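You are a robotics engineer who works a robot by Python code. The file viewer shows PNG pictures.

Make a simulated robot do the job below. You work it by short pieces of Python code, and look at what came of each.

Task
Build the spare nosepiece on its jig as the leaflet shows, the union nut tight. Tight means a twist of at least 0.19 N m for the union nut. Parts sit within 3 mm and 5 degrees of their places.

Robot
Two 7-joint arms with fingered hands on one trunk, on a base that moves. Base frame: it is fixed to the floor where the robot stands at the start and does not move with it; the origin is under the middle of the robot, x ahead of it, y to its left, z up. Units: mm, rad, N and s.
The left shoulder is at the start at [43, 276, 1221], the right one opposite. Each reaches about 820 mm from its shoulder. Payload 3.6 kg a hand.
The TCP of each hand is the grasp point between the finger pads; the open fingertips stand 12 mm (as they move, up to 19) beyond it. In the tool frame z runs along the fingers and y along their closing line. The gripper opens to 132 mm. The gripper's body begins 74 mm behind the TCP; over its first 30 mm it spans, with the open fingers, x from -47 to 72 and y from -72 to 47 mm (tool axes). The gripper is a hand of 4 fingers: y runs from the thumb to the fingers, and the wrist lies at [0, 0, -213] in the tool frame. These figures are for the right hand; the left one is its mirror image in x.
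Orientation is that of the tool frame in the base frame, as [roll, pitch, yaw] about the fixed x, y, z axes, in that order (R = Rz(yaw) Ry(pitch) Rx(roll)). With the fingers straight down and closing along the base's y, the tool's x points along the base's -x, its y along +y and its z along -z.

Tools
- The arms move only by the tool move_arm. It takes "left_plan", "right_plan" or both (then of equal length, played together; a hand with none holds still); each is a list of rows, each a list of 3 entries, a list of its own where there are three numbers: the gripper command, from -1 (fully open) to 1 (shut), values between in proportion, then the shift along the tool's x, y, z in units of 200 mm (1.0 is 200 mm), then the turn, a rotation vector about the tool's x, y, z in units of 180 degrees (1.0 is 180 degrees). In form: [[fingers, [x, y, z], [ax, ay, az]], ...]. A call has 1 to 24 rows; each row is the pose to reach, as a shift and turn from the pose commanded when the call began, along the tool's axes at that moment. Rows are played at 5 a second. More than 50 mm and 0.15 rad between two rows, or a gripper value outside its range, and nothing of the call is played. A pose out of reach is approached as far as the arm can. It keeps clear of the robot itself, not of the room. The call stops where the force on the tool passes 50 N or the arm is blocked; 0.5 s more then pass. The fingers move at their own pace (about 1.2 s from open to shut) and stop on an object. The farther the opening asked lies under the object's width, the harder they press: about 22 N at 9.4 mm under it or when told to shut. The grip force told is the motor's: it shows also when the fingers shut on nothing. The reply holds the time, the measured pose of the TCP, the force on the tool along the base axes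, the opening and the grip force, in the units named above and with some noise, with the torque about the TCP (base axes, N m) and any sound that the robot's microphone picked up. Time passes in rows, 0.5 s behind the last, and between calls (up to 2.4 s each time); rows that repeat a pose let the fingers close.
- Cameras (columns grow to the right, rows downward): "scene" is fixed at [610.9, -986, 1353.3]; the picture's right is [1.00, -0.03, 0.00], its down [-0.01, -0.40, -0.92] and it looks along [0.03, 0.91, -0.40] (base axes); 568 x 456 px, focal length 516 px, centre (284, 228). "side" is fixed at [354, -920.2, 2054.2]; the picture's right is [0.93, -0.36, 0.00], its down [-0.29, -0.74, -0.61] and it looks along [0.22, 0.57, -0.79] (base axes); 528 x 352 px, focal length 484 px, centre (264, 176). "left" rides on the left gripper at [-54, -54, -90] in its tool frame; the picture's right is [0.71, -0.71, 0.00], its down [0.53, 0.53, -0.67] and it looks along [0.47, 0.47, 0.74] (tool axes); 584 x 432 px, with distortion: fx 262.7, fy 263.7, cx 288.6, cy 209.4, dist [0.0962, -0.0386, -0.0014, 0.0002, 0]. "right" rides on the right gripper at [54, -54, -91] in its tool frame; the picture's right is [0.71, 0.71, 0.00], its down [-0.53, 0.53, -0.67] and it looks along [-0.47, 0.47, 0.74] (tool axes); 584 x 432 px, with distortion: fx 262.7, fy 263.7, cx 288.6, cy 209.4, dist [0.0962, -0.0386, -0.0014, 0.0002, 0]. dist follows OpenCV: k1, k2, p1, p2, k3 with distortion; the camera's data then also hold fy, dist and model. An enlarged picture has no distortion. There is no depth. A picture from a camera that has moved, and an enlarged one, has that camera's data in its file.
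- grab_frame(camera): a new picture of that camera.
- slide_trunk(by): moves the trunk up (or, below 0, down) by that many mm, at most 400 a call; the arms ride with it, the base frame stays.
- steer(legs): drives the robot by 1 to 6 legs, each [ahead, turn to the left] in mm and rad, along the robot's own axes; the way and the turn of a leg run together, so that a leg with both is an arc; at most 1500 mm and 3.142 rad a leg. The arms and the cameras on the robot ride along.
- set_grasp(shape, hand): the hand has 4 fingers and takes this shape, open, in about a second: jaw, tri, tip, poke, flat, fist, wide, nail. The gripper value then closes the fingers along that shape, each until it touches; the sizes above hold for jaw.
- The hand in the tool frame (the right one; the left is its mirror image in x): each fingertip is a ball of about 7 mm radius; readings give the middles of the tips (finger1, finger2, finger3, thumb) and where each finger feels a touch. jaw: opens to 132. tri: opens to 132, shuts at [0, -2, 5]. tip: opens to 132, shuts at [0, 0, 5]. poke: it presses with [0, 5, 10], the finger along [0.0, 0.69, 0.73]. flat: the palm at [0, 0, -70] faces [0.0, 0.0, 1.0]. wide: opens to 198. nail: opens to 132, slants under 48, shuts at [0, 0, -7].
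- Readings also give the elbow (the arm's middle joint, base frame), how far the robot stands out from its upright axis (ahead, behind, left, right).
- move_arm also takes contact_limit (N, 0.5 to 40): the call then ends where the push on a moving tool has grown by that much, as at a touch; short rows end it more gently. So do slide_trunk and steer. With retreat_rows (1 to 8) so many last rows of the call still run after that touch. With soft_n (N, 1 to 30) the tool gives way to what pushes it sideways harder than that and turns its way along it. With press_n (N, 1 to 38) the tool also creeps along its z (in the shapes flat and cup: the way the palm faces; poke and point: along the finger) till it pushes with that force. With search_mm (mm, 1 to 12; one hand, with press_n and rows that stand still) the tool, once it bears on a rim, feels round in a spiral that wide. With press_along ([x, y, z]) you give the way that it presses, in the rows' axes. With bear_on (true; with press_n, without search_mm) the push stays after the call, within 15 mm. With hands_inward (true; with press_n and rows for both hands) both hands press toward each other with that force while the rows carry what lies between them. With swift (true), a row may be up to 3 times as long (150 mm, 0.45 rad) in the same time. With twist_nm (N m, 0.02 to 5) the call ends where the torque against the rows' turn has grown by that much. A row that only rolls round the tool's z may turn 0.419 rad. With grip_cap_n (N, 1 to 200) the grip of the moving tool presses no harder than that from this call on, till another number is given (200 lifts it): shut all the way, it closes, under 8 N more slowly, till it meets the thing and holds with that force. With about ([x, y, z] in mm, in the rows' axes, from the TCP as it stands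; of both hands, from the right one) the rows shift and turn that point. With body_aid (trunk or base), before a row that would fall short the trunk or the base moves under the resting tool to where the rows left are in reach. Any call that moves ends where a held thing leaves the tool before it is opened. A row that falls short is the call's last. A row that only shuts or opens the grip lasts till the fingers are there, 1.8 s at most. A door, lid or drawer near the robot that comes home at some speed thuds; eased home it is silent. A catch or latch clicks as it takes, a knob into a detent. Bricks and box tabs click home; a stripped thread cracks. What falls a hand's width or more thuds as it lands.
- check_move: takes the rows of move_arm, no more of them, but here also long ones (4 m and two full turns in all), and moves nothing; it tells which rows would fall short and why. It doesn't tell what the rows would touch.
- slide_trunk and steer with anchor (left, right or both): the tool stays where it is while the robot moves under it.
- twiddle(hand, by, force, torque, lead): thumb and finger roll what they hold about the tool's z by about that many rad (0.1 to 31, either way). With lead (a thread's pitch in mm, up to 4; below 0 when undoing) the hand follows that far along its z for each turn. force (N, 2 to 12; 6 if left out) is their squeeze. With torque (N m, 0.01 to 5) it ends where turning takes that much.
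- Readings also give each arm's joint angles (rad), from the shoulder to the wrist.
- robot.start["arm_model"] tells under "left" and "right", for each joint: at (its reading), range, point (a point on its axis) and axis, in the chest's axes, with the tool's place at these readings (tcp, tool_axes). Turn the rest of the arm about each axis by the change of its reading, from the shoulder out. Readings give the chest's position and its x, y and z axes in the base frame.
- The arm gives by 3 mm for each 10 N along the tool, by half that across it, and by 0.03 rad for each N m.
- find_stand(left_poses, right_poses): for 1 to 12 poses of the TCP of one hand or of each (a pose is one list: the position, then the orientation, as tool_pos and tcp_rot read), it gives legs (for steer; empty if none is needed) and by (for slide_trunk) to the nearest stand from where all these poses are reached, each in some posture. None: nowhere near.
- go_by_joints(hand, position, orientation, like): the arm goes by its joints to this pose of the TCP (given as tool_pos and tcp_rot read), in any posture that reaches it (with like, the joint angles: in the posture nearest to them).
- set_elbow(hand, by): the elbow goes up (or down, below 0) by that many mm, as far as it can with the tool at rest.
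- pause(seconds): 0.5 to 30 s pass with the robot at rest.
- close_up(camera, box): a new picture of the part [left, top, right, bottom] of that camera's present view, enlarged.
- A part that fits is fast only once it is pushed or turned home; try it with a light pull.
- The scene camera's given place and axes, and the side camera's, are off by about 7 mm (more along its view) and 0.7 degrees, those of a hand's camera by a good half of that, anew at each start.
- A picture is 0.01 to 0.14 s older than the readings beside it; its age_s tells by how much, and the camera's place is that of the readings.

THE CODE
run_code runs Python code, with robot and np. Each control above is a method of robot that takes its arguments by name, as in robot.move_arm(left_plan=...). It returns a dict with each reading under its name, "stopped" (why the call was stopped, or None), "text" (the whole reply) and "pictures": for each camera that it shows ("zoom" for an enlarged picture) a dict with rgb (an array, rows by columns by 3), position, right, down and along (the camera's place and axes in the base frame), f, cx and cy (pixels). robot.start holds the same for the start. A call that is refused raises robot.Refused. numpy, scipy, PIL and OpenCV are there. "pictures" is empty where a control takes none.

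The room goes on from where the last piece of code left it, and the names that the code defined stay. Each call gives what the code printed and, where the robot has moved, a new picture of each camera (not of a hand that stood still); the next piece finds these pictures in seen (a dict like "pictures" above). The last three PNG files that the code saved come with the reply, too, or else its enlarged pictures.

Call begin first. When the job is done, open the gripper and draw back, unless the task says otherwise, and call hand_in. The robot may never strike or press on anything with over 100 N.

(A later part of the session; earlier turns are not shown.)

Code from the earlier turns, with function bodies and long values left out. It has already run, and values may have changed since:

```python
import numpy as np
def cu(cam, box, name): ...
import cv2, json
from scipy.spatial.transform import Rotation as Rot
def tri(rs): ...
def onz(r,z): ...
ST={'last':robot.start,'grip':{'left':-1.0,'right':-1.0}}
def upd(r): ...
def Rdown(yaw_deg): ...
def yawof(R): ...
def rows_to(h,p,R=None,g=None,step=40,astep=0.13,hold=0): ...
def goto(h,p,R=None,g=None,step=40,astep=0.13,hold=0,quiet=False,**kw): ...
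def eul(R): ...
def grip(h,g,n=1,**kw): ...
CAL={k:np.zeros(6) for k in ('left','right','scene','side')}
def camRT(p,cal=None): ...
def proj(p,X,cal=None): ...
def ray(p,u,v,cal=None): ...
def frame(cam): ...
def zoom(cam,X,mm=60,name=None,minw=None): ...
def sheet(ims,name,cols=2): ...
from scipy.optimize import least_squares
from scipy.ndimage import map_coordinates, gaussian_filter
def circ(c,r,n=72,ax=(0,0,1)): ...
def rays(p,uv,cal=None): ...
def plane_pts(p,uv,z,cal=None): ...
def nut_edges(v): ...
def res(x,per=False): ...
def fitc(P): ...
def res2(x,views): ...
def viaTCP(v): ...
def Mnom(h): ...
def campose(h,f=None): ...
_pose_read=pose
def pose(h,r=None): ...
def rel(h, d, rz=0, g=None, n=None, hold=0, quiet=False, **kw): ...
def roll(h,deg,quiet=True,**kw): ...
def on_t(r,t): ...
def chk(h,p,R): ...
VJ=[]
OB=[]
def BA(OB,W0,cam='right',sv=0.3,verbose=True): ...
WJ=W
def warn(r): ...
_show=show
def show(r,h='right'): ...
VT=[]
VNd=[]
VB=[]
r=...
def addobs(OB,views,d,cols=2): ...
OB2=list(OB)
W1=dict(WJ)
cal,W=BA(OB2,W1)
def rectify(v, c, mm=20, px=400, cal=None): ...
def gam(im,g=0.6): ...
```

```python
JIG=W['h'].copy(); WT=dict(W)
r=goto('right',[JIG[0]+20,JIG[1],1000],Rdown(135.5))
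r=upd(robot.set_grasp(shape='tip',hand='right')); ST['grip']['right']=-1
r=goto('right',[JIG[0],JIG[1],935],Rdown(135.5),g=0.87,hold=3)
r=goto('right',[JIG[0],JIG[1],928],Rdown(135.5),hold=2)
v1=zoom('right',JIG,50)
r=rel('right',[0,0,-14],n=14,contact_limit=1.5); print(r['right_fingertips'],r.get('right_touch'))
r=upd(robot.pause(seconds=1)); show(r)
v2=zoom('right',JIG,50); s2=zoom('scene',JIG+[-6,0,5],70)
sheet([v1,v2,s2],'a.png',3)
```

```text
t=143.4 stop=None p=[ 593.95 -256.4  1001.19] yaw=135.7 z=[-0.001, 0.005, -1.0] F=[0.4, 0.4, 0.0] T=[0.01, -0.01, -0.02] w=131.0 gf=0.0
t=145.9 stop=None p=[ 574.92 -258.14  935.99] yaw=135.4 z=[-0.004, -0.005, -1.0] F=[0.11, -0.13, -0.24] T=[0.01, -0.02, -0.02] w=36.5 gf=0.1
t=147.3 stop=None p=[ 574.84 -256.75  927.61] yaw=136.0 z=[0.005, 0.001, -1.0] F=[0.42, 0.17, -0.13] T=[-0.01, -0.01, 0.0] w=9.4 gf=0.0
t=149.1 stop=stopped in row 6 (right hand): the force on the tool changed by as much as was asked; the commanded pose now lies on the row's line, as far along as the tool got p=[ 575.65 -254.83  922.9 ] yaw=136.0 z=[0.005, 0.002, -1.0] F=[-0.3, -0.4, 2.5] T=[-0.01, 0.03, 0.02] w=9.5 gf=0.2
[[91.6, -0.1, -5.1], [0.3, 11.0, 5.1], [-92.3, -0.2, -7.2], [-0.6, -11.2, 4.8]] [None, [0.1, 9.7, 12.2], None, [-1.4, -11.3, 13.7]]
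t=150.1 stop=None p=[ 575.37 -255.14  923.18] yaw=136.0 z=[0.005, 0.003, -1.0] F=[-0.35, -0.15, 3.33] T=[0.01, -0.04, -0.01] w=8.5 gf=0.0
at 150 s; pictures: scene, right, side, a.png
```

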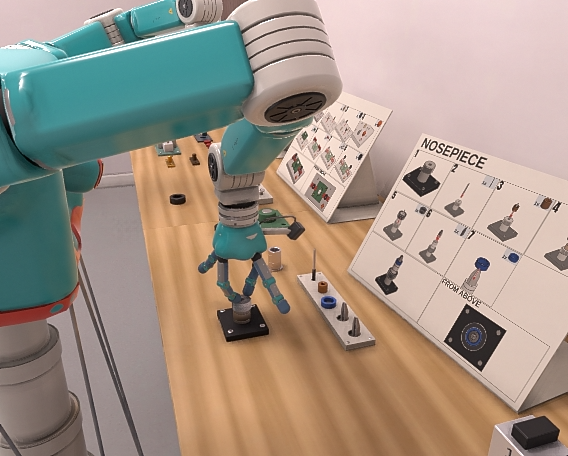

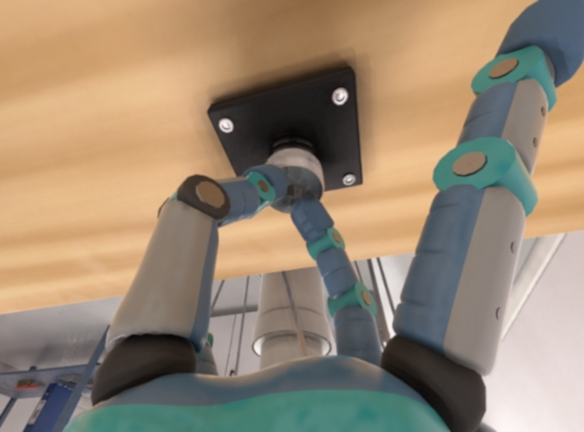

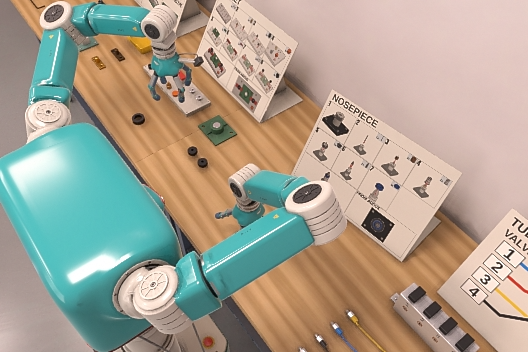

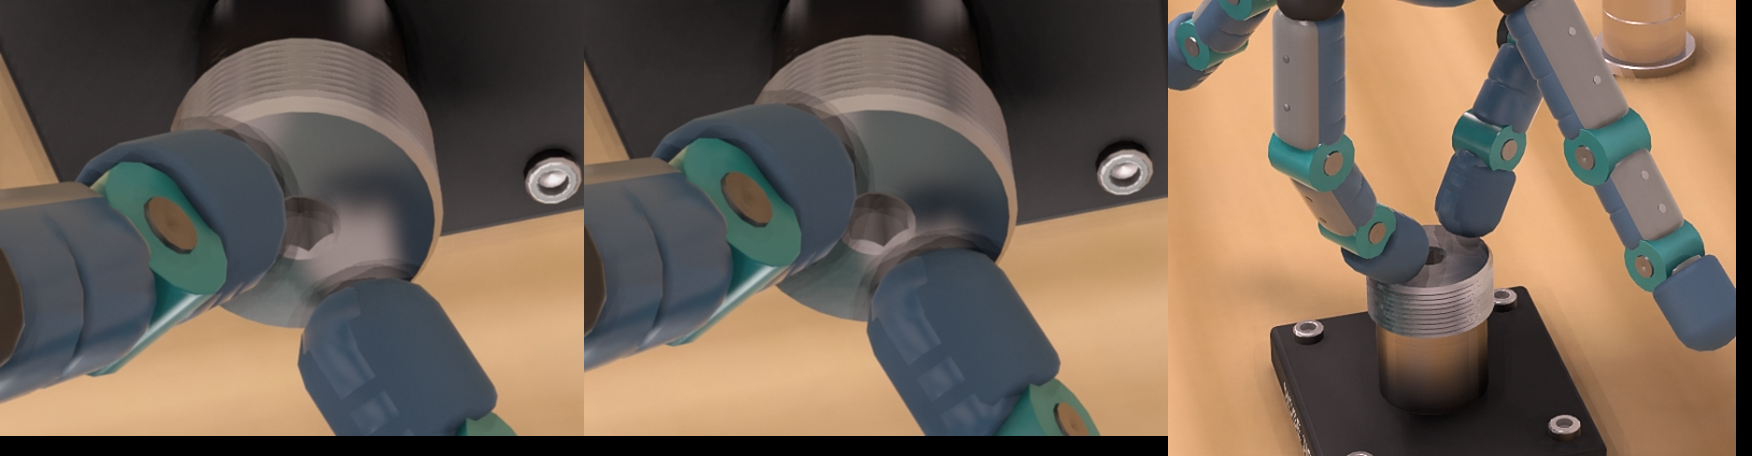

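```python
def BA(OB,W0,sv=0.3,zfix={},verbose=True,tsd=3,rsd=0.005):
    names=list(W0); views=[]; 
    for v,_,_ in OB:
        if not any(v is w for w in views): views.append(v)
    idx=[[i for i,w in enumerate(views) if w is v][0] for v,_,_ in OB]
    def res(x):
        cal=x[:6]; W=x[6:6+3*len(names)].reshape(-1,3); dv=x[6+3*len(names):].reshape(-1,6)
        out=[]
        for (v,n,uv),i in zip(OB,idx):
            out+=list((proj(v,W[names.index(n)],cal+dv[i])[0]-uv)/0.8)
        return np.r_[out,cal[:3]/tsd,cal[3:]/rsd,(dv[:,:3]/sv).ravel(),(dv[:,3:]/0.001).ravel(),[(W[names.index(n)][2]-z)/0.2 for n,z in zfix.items()]]
    x0=np.r_[np.zeros(6),np.concatenate([W0[n] for n in names]),np.zeros(6*len(views))]
    s=least_squares(res,x0,x_scale='jac')
    C=np.linalg.inv(s.jac.T@s.jac); sd=np.sqrt(np.diag(C))
    W=dict(zip(names,s.x[6:6+3*len(names)].reshape(-1,3)))
    if verbose:
        print('cal',s.x[:3],s.x[3:6]*1000,'sd',sd[:3],sd[3:6]*1000,'pix rms',np.std(s.fun[:2*len(OB)])*0.8)
        for i,n in enumerate(names): print(n,W[n],sd[6+3*i:9+3*i])
    return s.x[:6],W
cal,WT=BA(OB2,W1,zfix={'h':910.0}); CAL['right']=cal; JIG=WT['h'].copy()
print('hole from the two close views',onz(ray(v1,308,228),910),onz(ray(v2,879-584,223),910))
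r=rel('right',[0,0,30])
for i in range(4):
    r=upd(robot.pause(seconds=0.5)); show(r)
for d in ([1,0,0],[1,0,0],[-1,0,0],[-1,0,0],[0,1,0],[0,1,0],[0,-1,0],[0,-1,0],[0,0,-5],[0,0,-5],[0,0,5],[0,0,5]):
    p0=pose('right')[0]; r=rel('right',d,hold=2,quiet=True); p1=pose('right')[0]; r=upd(robot.pause(seconds=1)); p2,R=pose('right')
    print(d,p1-p0,p2-p0,p2,np.round(R[:2,2]*1000,1),r['chest position'])
```

```text
cal [ 0.3  -1.96 -4.47] [ 2.99 -5.11 -5.55] sd [0.44 0.51 1.18] [2.72 3.25 3.61] pix rms 0.41387193505822534
h [ 574.41 -256.87  909.99] [0.17 0.16 0.2 ]
s1 [ 608.01 -280.25  874.24] [0.32 0.28 0.44]
s2 [ 557.01 -294.3   873.46] [0.27 0.3  0.47]
s3 [ 540.47 -233.38  873.68] [0.29 0.28 0.48]
s4 [ 591.54 -219.55  873.4 ] [0.29 0.31 0.46]
tip [ 705.49 -128.33  939.29] [0.19 0.22 0.51]
nh [ 705.7  -128.12  871.41] [0.2  0.22 0.84]
t1 [ 719.16 -104.83  872.15] [0.3  0.37 0.85]
t2 [ 682.19 -114.92  871.98] [0.28 0.29 0.85]
bush [ 717.66 -172.15  887.17] [0.24 0.28 0.72]
ring [ 722.95 -219.07  879.89] [0.44 0.72 1.01]
hole from the two close views [ 572.71 -258.74  910.  ] [ 573.47 -257.15  910.  ]
t=150.9 stop=None p=[ 576.16 -254.3   952.27] yaw=136.0 z=[0.004, 0.002, -1.0] F=[0.4, -0.1, 0.5] T=[0.02, -0.02, -0.01] w=7.2 gf=0.1
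t=151.4 stop=None p=[ 575.72 -254.31  952.52] yaw=136.0 z=[0.005, 0.002, -1.0] F=[-0.12, -0.19, 0.04] T=[0.02, -0.01, 0.02] w=7.2 gf=0.1
t=151.9 stop=None p=[ 575.73 -254.41  952.51] yaw=136.0 z=[0.005, 0.002, -1.0] F=[0.21, 0.29, -0.07] T=[0.0, 0.01, 0.0] w=7.2 gf=0.1
t=152.4 stop=None p=[ 575.73 -254.41  952.42] yaw=136.0 z=[0.005, 0.002, -1.0] F=[-0.07, -0.12, -0.04] T=[-0.03, 0.0, -0.02] w=7.2 gf=0.1
t=152.9 stop=None p=[ 575.73 -254.41  952.42] yaw=136.0 z=[0.005, 0.002, -1.0] F=[0.32, 0.49, 0.13] T=[0.01, 0.0, 0.01] w=7.2 gf=0.0
[1, 0, 0] [ 0.41 -0.88  0.49] [ 0.41 -0.84  0.49] [ 576.13 -255.25  952.91] [5.1 1.7] [213.2, -265.4, 1204.8]
[1, 0, 0] [ 2.04  0.12 -0.33] [ 2.04  0.03 -0.33] [ 578.17 -255.21  952.58] [5.5 1.9] [213.2, -265.4, 1204.8]
[-1, 0, 0] [-2.06  0.1  -0.23] [-1.97  0.08 -0.23] [ 576.2  -255.13  952.35] [5.9 1. ] [213.2, -265.4, 1204.8]
[-1, 0, 0] [-0.29  0.32  0.19] [-0.3   0.29  0.2 ] [ 575.91 -254.84  952.55] [5.9 1. ] [213.2, -265.4, 1204.8]
[0, 1, 0] [-0.4  -0.05  0.1 ] [-0.51 -0.07  0.11] [ 575.4  -254.91  952.66] [5.9 0.9] [213.2, -265.4, 1204.8]
[0, 1, 0] [-0.2   0.32  0.2 ] [-0.2  0.3  0.2] [ 575.2  -254.61  952.86] [5.9 0.9] [213.2, -265.4, 1204.8]
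[0, -1, 0] [-0.    0.01 -0.  ] [ 0.    0.01 -0.  ] [ 575.2  -254.6   952.85] [5.9 0.9] [213.2, -265.4, 1204.8]
[0, -1, 0] [ 0.74 -2.   -0.93] [ 0.46 -1.73 -0.75] [ 575.66 -256.33  952.1 ] [6.6 1.3] [213.2, -265.4, 1204.8]
[0, 0, -5] [-0.47 -1.01 -5.04] [-0.35  0.38 -4.96] [ 575.32 -255.94  947.14] [6.1 1.8] [213.2, -265.4, 1204.8]
[0, 0, -5] [-0.49  0.27 -4.62] [-0.35  0.43 -4.46] [ 574.97 -255.51  942.68] [5.5 2.1] [213.2, -265.4, 1204.8]
[0, 0, 5] [1.12 0.49 4.19] [1.12 0.38 4.19] [ 576.08 -255.13  946.87] [5.7 1.1] [213.2, -265.4, 1204.8]
[0, 0, 5] [ 0.16 -1.35  5.13] [ 0.1  -1.27  5.2 ] [ 576.18 -256.41  952.07] [5.6 1.9] [213.2, -265.4, 1204.8]
at 174 s; pictures: scene, right, side
```

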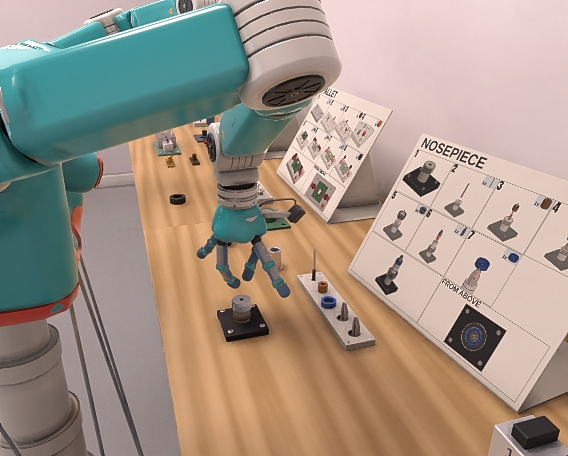

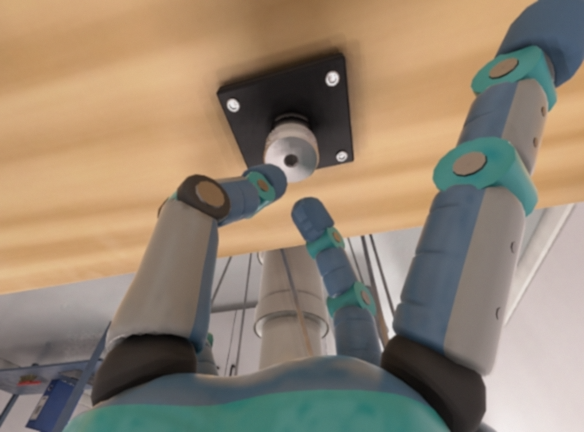

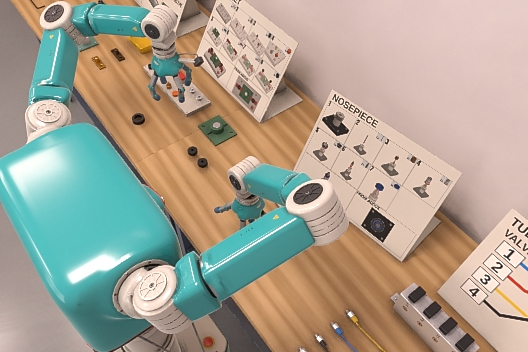

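```python
from scipy.ndimage import binary_fill_holes,label
SCR=['s1','s2','s3','s4']
def find_screw(v,c,mm=16,px=160):
    im=rectify(v,c,mm,px).astype(float).mean(2); im=gaussian_filter(im,1)
    bg=np.percentile(im,30)
    if bg>75: return None
    m=binary_fill_holes(im>bg+28); lab,n=label(m); best=None
    for i in range(1,n+1):
        yy,xx=np.nonzero(lab==i); a=len(yy)*(mm/px)**2
        if 30<a<55 and min(yy.min(),xx.min())>0 and max(yy.max(),xx.max())<px-1:
            (cx,cy),rr=cv2.minEnclosingCircle(np.c_[xx,yy].astype(np.float32))
            if a/(np.pi*(rr*mm/px)**2)>0.82: best=(xx.mean(),yy.mean(),a)
    if best is None: return None
    X=np.array([c[0]-(best[1]+.5-px/2)*mm/px,c[1]-(best[0]+.5-px/2)*mm/px,c[2]])
    return proj(v,X)[0]
def jigfix(v,verbose=False):
    # small correction of the camera pose so that the jig's screws fit; returns corrected picture dict
    ob=[(WT[n],find_screw(v,WT[n])) for n in SCR]; ob=[(X,u) for X,u in ob if u is not None]
    c0=CAL[v['cam']]
    def res(x): return np.r_[np.concatenate([(proj(v,X,c0+x)[0]-u)/0.6 for X,u in ob]) if ob else [],x[:3]/0.7,x[3:]/0.001]
    s=least_squares(res,np.zeros(6),x_scale=[1,1,1,.002,.002,.002])
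    w=dict(v); Rc,o=camRT(v,s.x); w['position']=o; w['right'],w['down'],w['along']=Rc.T; w['nfix']=len(ob)
    if verbose: print('screws',len(ob),'rms',np.round(np.std(s.fun[:-6])*.6,2) if ob else None,'shift',o-v['position'])
    return w
def truepose(h='right',verbose=False):
    v=jigfix(zoom(h,JIG+[0,0,-30],115),verbose); return campose(h,v)+(v,)
cmd=np.zeros(3); pt0=truepose()[0]; pr0=pose('right')[0]
for d in ([1,0,0],[1,0,0],[-1,0,0],[-1,0,0],[0,1,0],[0,1,0],[0,-1,0],[0,-1,0],[0,0,-5],[0,0,-5],[0,0,5],[0,0,5]):
    r=rel('right',d,hold=2,quiet=True); cmd+=d
    pt,R,v=truepose(); print(cmd,'true',pt-pt0,'read',pose('right')[0]-pr0,v['nfix'])
```

```text
[1. 0. 0.] true [ 0.34  0.29 -0.36] read [-0.93  0.19 -0.17] 3
[2. 0. 0.] true [ 1.66  0.6  -0.09] read [ 1.79  0.28 -0.5 ] 3
[1. 0. 0.] true [1.46 0.87 0.14] read [ 1.69  0.51 -0.3 ] 3
[0. 0. 0.] true [0.06 0.42 0.44] read [-0.25  0.86  0.46] 3
[0. 1. 0.] true [-0.09  1.62  0.54] read [-0.89  0.8   0.29] 3
[0. 2. 0.] true [0.67 2.74 1.17] read [-0.01  3.36  1.51] 3
[0. 1. 0.] true [0.33 1.93 1.16] read [0.72 2.2  1.08] 3
[0. 0. 0.] true [-0.24  0.56  0.63] read [-1.05  0.53  1.24] 3
[ 0.  0. -5.] true [ 0.72  0.76 -4.12] read [-0.54 -0.7  -3.25] 3
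[  0.   0. -10.] true [ 1.15  0.48 -7.57] read [-0.97 -0.05 -8.05] 1
[ 0.  0. -5.] true [ 0.01  0.99 -3.69] read [-0.9   0.62 -3.51] 3
[0. 0. 0.] true [-0.3   0.07  0.8 ] read [ 0.03 -0.12  0.87] 3
at 182 s; pictures: scene, side, 498_zoom.png, 504_zoom.png, 510_zoom.png
```

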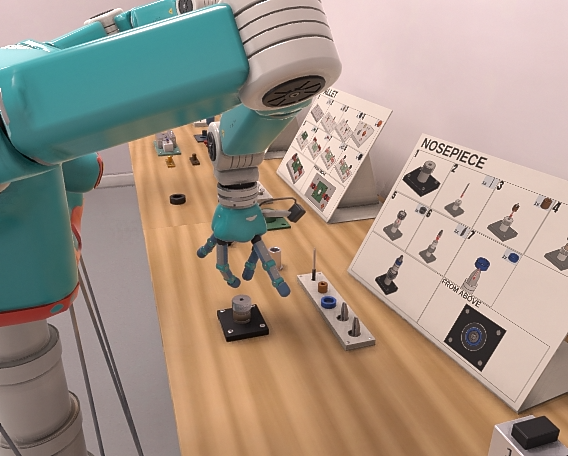

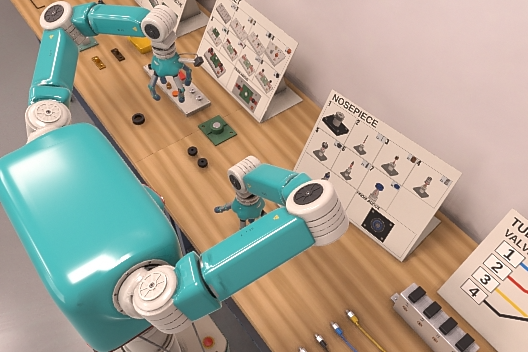

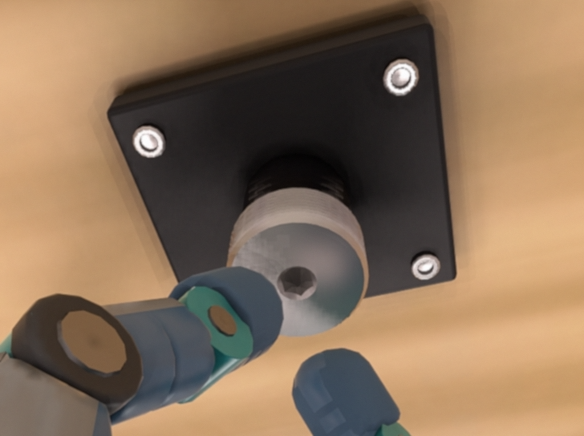

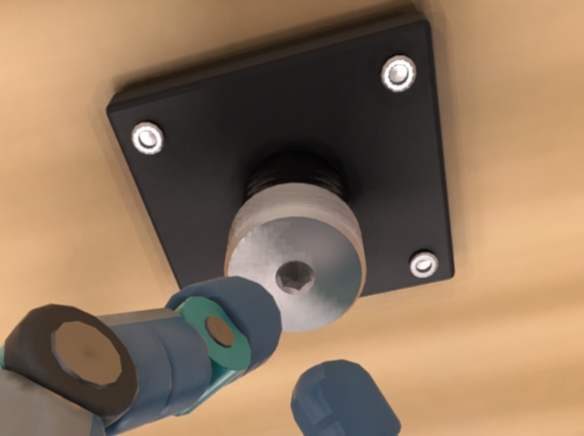

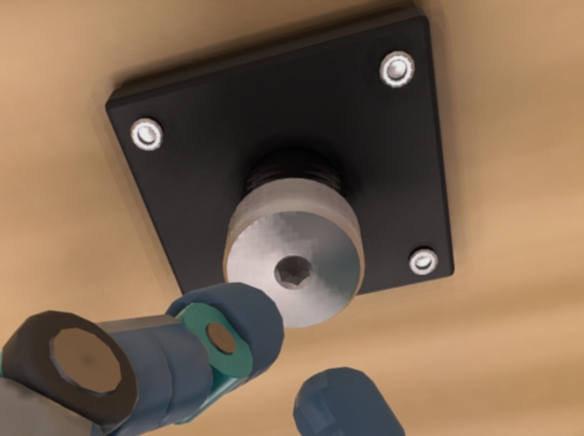

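```python
ND=np.array([705.6,-128.2,0])
r=goto('right',[JIG[0]+30,JIG[1]+20,990],Rdown(135.5),g=0.5)
r=goto('right',[ND[0],ND[1],985],Rdown(135.5),hold=2)
r=goto('right',[ND[0],ND[1],955],Rdown(135.5),hold=2)
va=zoom('right',ND+[0,0,885],30); sa=zoom('scene',ND+[-11,-5,890],40)
r=goto('right',[ND[0],ND[1],955],Rdown(75.5),hold=2)
vb=zoom('right',ND+[0,0,885],30)
sheet([gam(va['rgb']),gam(vb['rgb']),gam(sa['rgb'])],'a.png',3)
sheet([gam(rectify(v,ND+[0,0,892],16,400),0.5) for v in (va,vb)+tuple(VNd)],'b.png',3)
```

```text
t=182.8 stop=None p=[ 603.   -234.69  989.65] yaw=135.5 z=[-0.007, 0.003, -1.0] F=[0.8, 0.2, -0.6] T=[0.03, -0.03, -0.01] w=31.0 gf=0.1
t=184.4 stop=None p=[ 706.98 -130.96  983.77] yaw=135.4 z=[0.006, -0.004, -1.0] F=[0.32, 0.08, -0.19] T=[0.0, 0.02, 0.01] w=31.4 gf=0.1
t=185.2 stop=None p=[ 707.06 -127.06  955.72] yaw=135.4 z=[-0.005, -0.001, -1.0] F=[0.2, 0.35, -0.34] T=[0.0, -0.01, 0.01] w=31.4 gf=0.0
t=187.4 stop=None p=[ 705.14 -130.24  956.88] yaw=75.6 z=[0.007, 0.002, -1.0] F=[0.32, 0.02, -0.35] T=[0.0, 0.01, 0.0] w=31.4 gf=0.0
at 187 s; pictures: scene, right, side, a.png, b.png
```

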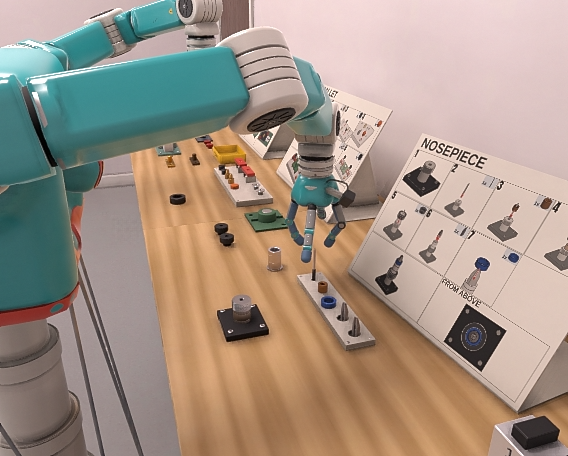

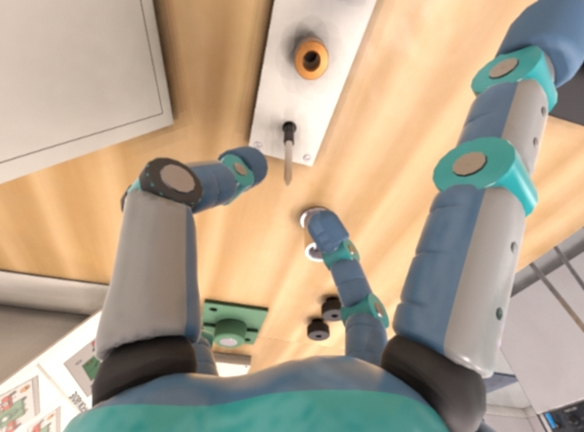

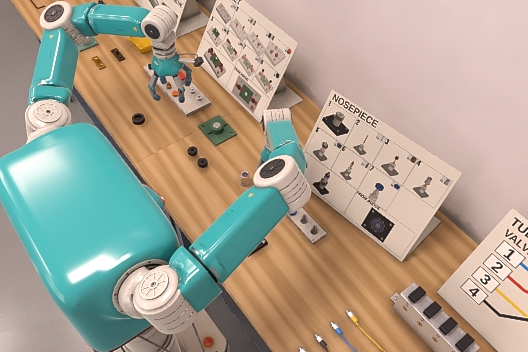

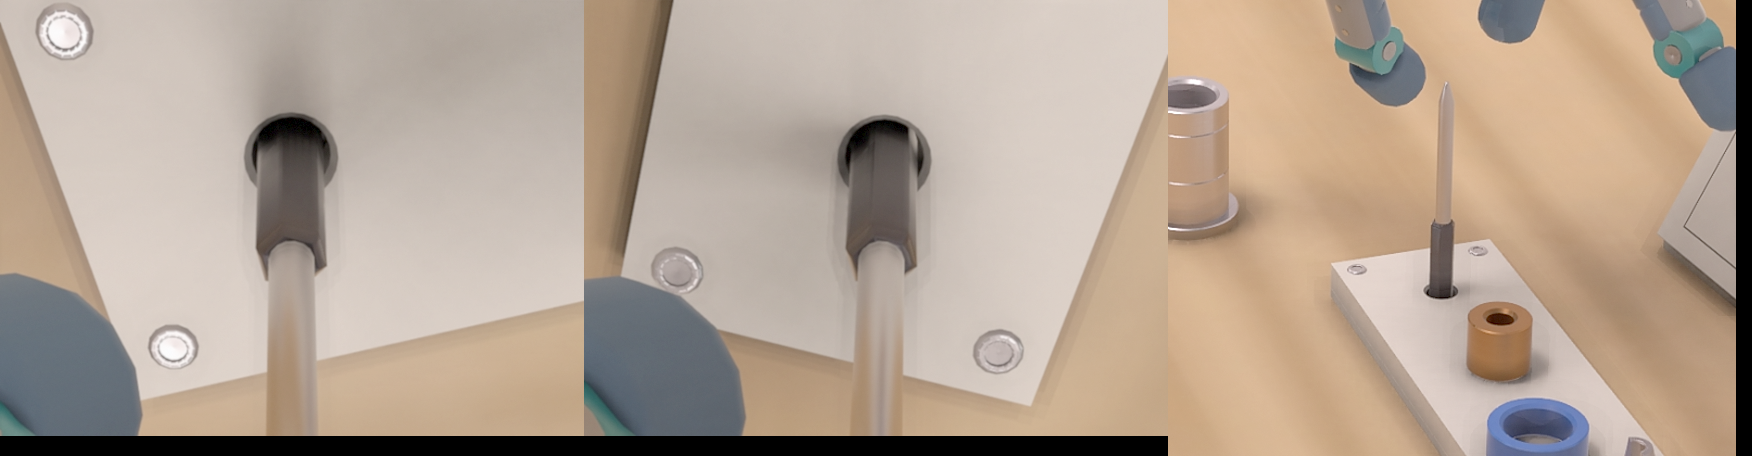

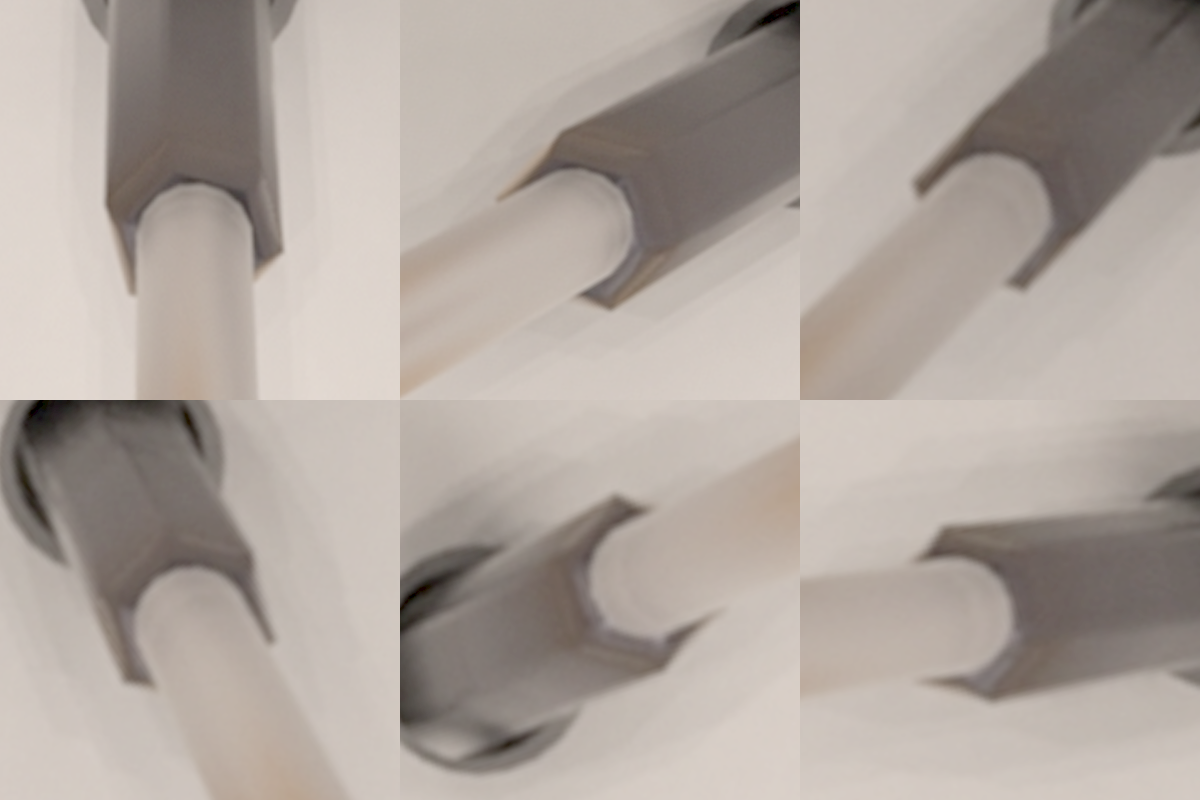

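```python
def off(v,uv,z):
    X=onz(ray(v,*uv),z); p,R=campose(v['cam'],v); return X-p, X
print(off(vb,(884.5-584,159),871.4), off(va,(291,157),871.4))
d,_=off(vb,(884.5-584,159),871.4)
# level the tool from the mean of the readings (they are noisy), then descend
r=rel('right',[d[0],d[1],-30],n=3,hold=1,contact_limit=3)
r=rel('right',[0,0,-25],n=3,hold=2,contact_limit=3)
v=zoom('right',ND+[0,0,885],45); s_=zoom('scene',ND+[-11,-5,890],60)
sheet([v,s_],'a.png')
```

```text
(array([  0.1 ,   1.67, -85.48]), array([ 705.24, -128.57,  871.4 ])) (array([ -1.61,  -0.85, -84.32]), array([ 705.45, -127.91,  871.4 ]))
t=189.3 stop=None p=[ 704.71 -126.72  925.54] yaw=75.6 z=[0.008, -0.001, -1.0] F=[-0.4, -0.3, -0.3] T=[-0.03, 0.01, -0.02] w=31.4 gf=0.1
t=190.9 stop=None p=[ 705.82 -126.55  900.69] yaw=75.6 z=[0.009, 0.0, -1.0] F=[0.06, 0.06, -0.08] T=[0.02, 0.0, -0.02] w=31.4 gf=0.0
at 191 s; pictures: scene, right, side, a.png
```

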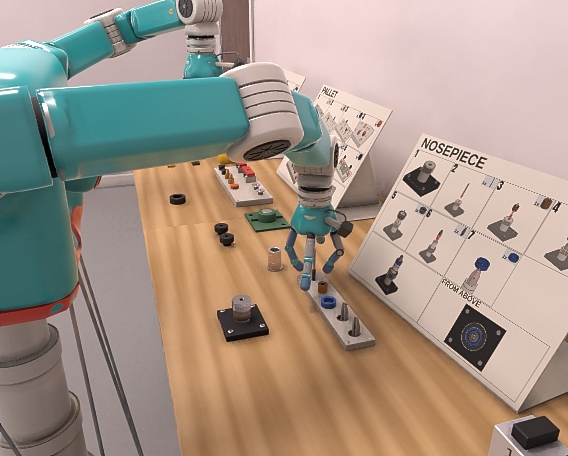

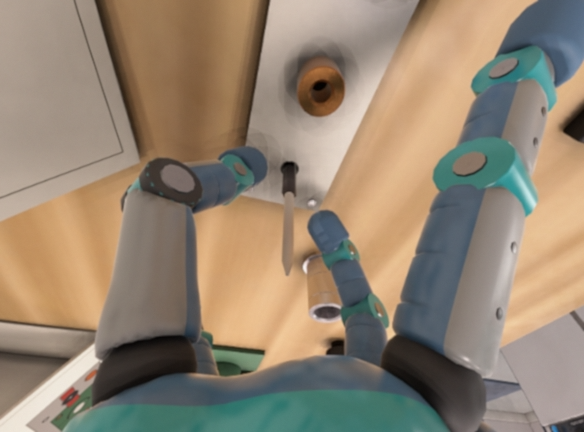

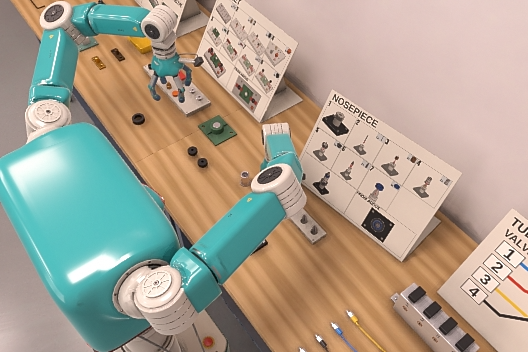

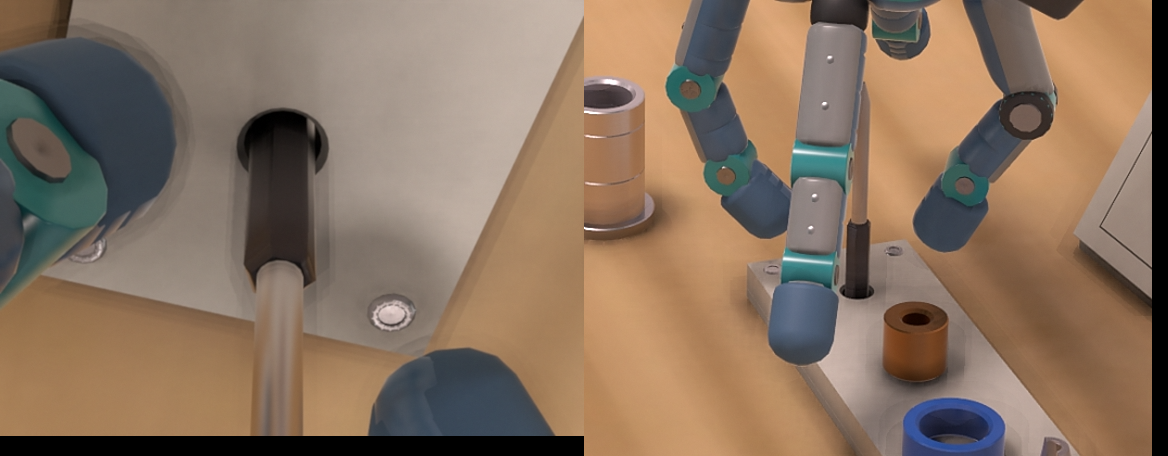

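```python
def relR(h,d,w=(0,0,0),g=None,n=None,hold=0,quiet=False,about=None,**kw):
    # shift d (mm) and turn w (rotvec, rad), both in base axes, from the commanded pose
    p0,R0=pose(h)
    if g is None: g=ST['grip'][h]
    ST['grip'][h]=g
    dt=R0.T@np.array(d,float); wt=R0.T@np.array(w,float)
    if n is None: n=int(max(1,np.ceil(np.linalg.norm(dt)/30),np.ceil(np.linalg.norm(wt)/0.12)))
    rows=[[float(g),(dt*(i+1)/n/200).tolist(),(wt*(i+1)/n/np.pi).tolist()] for i in range(n)]
    if about is not None: kw['about']=list(map(float,about))
    r=upd(robot.move_arm(**{h+'_plan':rows+[rows[-1]]*hold},**kw))
    if not quiet: show(r,h)
    return r
def levelw(h):
    z=(pose(h)[1][:,2]+_pose_read(h)[1][:,2])/2; return np.cross(z,[0,0,-1.])
d,X=off(v,(282.5,146),871.4); print(d,X)
r=relR('right',[d[0],d[1],-9],levelw('right'),n=3,hold=2,contact_limit=3)
v=zoom('right',ND+[0,0,885],45)
sheet([v],'a.png')
```

```text
[  0.74  -1.02 -29.29] [ 706.56 -127.57  871.4 ]
t=192.1 stop=None p=[ 704.09 -129.    891.  ] yaw=75.6 z=[-0.001, -0.0, -1.0] F=[-0.04, -0.56, 0.08] T=[-0.03, 0.03, 0.04] w=31.4 gf=0.0
at 192 s; pictures: scene, right, side, a.png
```

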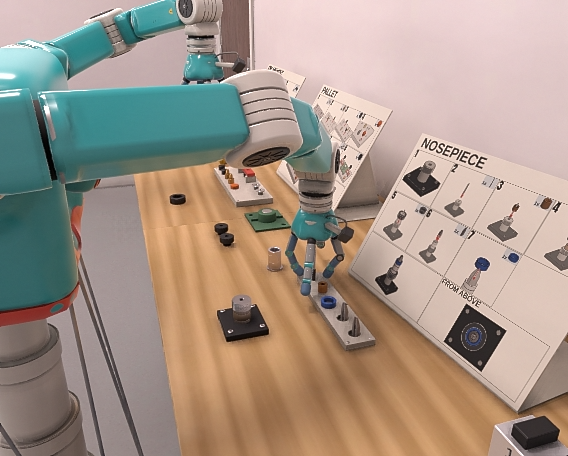

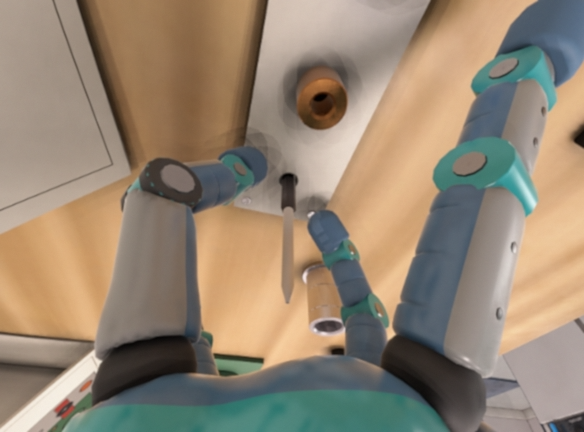

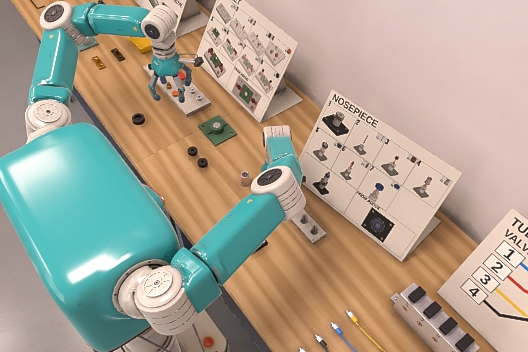

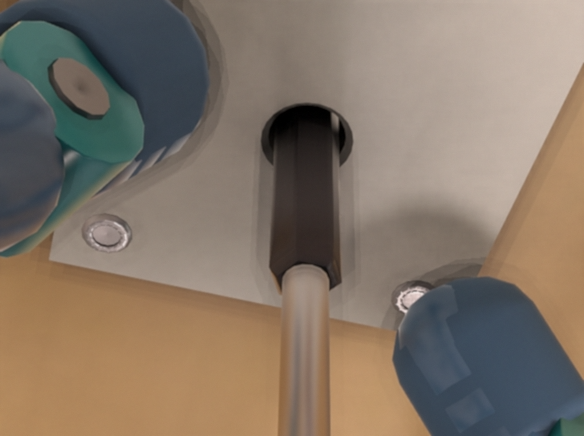

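```python
d,X=off(v,(307,141),871.4); print(d,X)
r=grip('right',0.72,2,grip_cap_n=12); show(r)
v1=zoom('right',ND+[0,0,885],45)
r=grip('right',0.84,2); show(r); print(r['right_fingertips'],r.get('right_touch'))
v2=zoom('right',ND+[0,0,885],45)
sheet([v1,v2],'a.png')
```

```text
[  0.22   0.13 -19.6 ] [ 704.32 -128.87  871.4 ]
t=193.4 stop=None p=[ 704.1  -128.98  891.11] yaw=75.6 z=[-0.0, -0.0, -1.0] F=[0.11, -0.11, 0.18] T=[0.01, -0.01, -0.01] w=17.7 gf=0.0
t=194.9 stop=None p=[ 704.09 -128.98  891.01] yaw=75.6 z=[-0.001, -0.0, -1.0] F=[-0.07, 0.27, 0.18] T=[0.0, -0.01, -0.01] w=12.9 gf=7.9
[[82.3, 0.3, 0.0], [0.9, 7.6, 1.1], [-83.2, -0.3, -0.3], [-0.7, -9.2, 3.5]] [None, [0.3, 2.0, 2.2], None, [-0.3, -5.0, 2.6]]
at 195 s; pictures: scene, right, side, a.png
```

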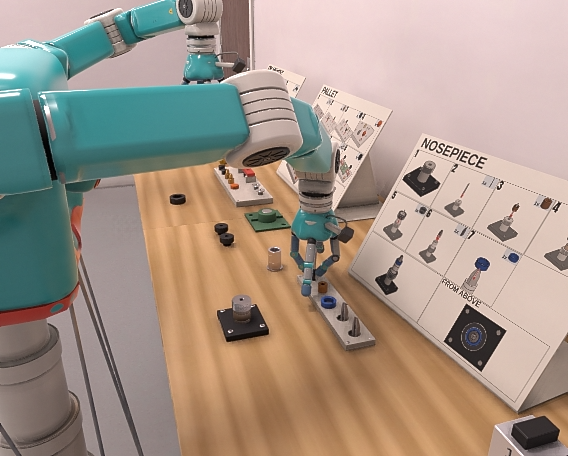

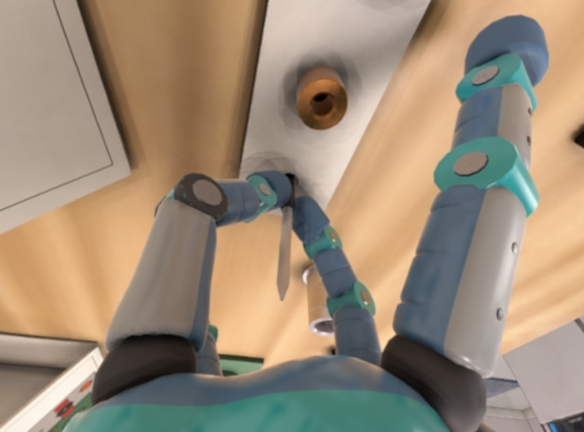

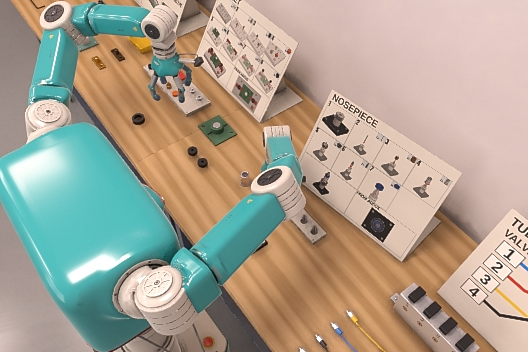

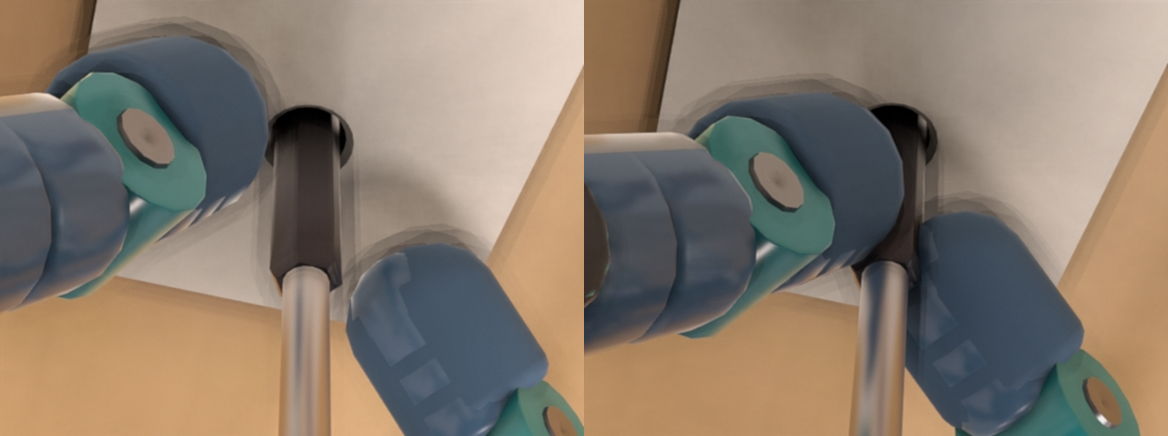

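```python
r=grip('right',1.0,3); show(r); print(r['right_fingertips'],r.get('right_touch'))
v1=zoom('right',ND+[0,0,895],60)
r=relR('right',[0,0,6],n=3,hold=1)
r=relR('right',[0,0,14],n=5,hold=2); print(r['right_fingertips'],r.get('right_touch'))
v2=zoom('right',ND+[0,0,915],60); s_=zoom('scene',ND+[-11,-5,915],90)
sheet([v1,v2,s_],'a.png',3)
```

```text
t=195.7 stop=None p=[ 704.13 -128.98  891.4 ] yaw=75.6 z=[-0.0, -0.0, -1.0] F=[0.08, 0.23, 0.77] T=[0.01, 0.02, 0.01] w=10.4 gf=12.1
[[76.6, 0.5, 2.6], [-0.5, 7.7, 3.0], [-78.9, 0.5, 2.9], [-0.2, -8.9, 2.0]] [None, [0.0, 2.1, 3.0], None, [-0.1, -3.9, 2.6]]
t=196.7 stop=None p=[ 704.9  -128.19  896.33] yaw=75.6 z=[-0.003, 0.002, -1.0] F=[0.2, 0.2, -0.6] T=[-0.01, 0.02, 0.0] w=9.3 gf=12.2
t=198.2 stop=None p=[ 705.02 -128.98  911.87] yaw=75.5 z=[-0.0, -0.001, -1.0] F=[-0.49, -0.23, 0.05] T=[-0.01, 0.0, 0.0] w=9.4 gf=11.8
[[75.5, 0.4, 3.7], [-0.5, 6.2, 2.7], [-78.9, 0.5, 2.9], [-0.2, -8.9, 2.0]] [None, [0.7, 2.3, 3.0], None, [0.0, -3.7, 2.9]]
at 198 s; pictures: scene, right, side, a.png
```

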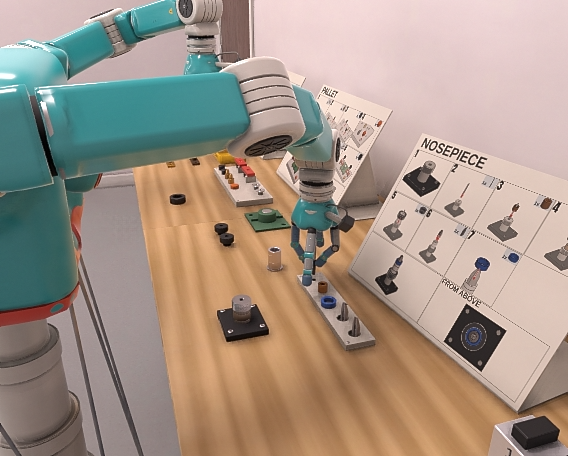

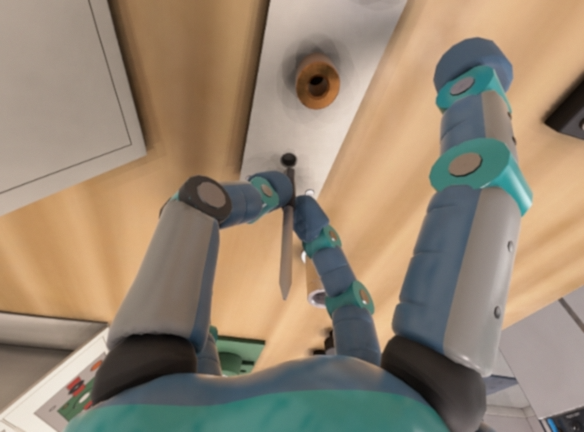

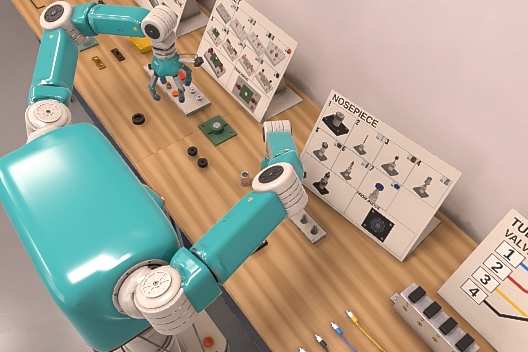

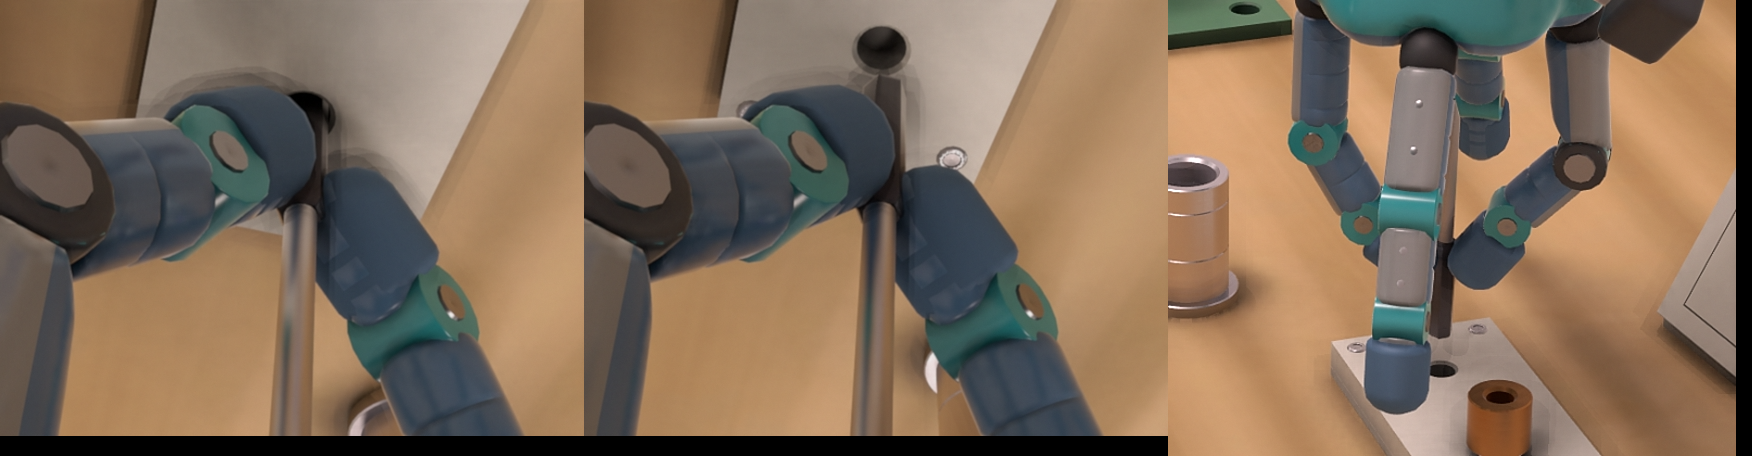

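```python
def carry(h,p,R=None,step=12,astep=0.08,hold=2,**kw):
    # smooth, slow transfer in one or more calls
    p0,R0=pose(h)
    if R is None: R=R0
    d=np.array(p,float)-p0; w=Rot.from_matrix(R@R0.T).as_rotvec()
    n=int(max(3,np.ceil(1.5*np.linalg.norm(d)/step),np.ceil(1.5*np.linalg.norm(w)/astep)))
    s=np.linspace(0,1,n+1); s=s*s*(3-2*s); s=np.r_[s,[1]*hold]; i=0
    while i<len(s)-1:
        j=min(i+24,len(s)-1); Ri=Rot.from_rotvec(w*s[i]).as_matrix()@R0
        rows=[[float(ST['grip'][h]),(Ri.T@d*(s[k]-s[i])/200).tolist(),(Ri.T@w*(s[k]-s[i])/np.pi).tolist()] for k in range(i+1,j+1)]
        r=upd(robot.move_arm(**{h+'_plan':rows},**kw)); i=j
        if r['stopped'] or 'out of reach' in r['text']: break
    show(r,h); return r
r=carry('right',[705,-129,955])
if not r['stopped']: r=carry('right',[JIG[0],JIG[1],955],Rdown(135.3),step=15)
sj=zoom('scene',JIG+[-6,0,-15],110); sn=zoom('scene',JIG+[-6,0,45],110)
vj=zoom('right',JIG+[0,0,-30],115); vn=zoom('right',JIG+[0,0,60],110)
sheet([sj,sn,vj,vn],'a.png')
```

```text
t=199.9 stop=None p=[ 704.66 -127.41  955.64] yaw=75.6 z=[-0.0, 0.0, -1.0] F=[-0.92, -0.26, 0.54] T=[-0.02, 0.0, 0.01] w=9.4 gf=12.2
t=204.6 stop=None p=[ 573.45 -257.41  953.46] yaw=135.2 z=[-0.003, 0.004, -1.0] F=[-0.01, 0.33, 0.03] T=[-0.02, 0.04, -0.01] w=9.4 gf=11.4
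at 205 s; pictures: scene, right, side, a.png
```

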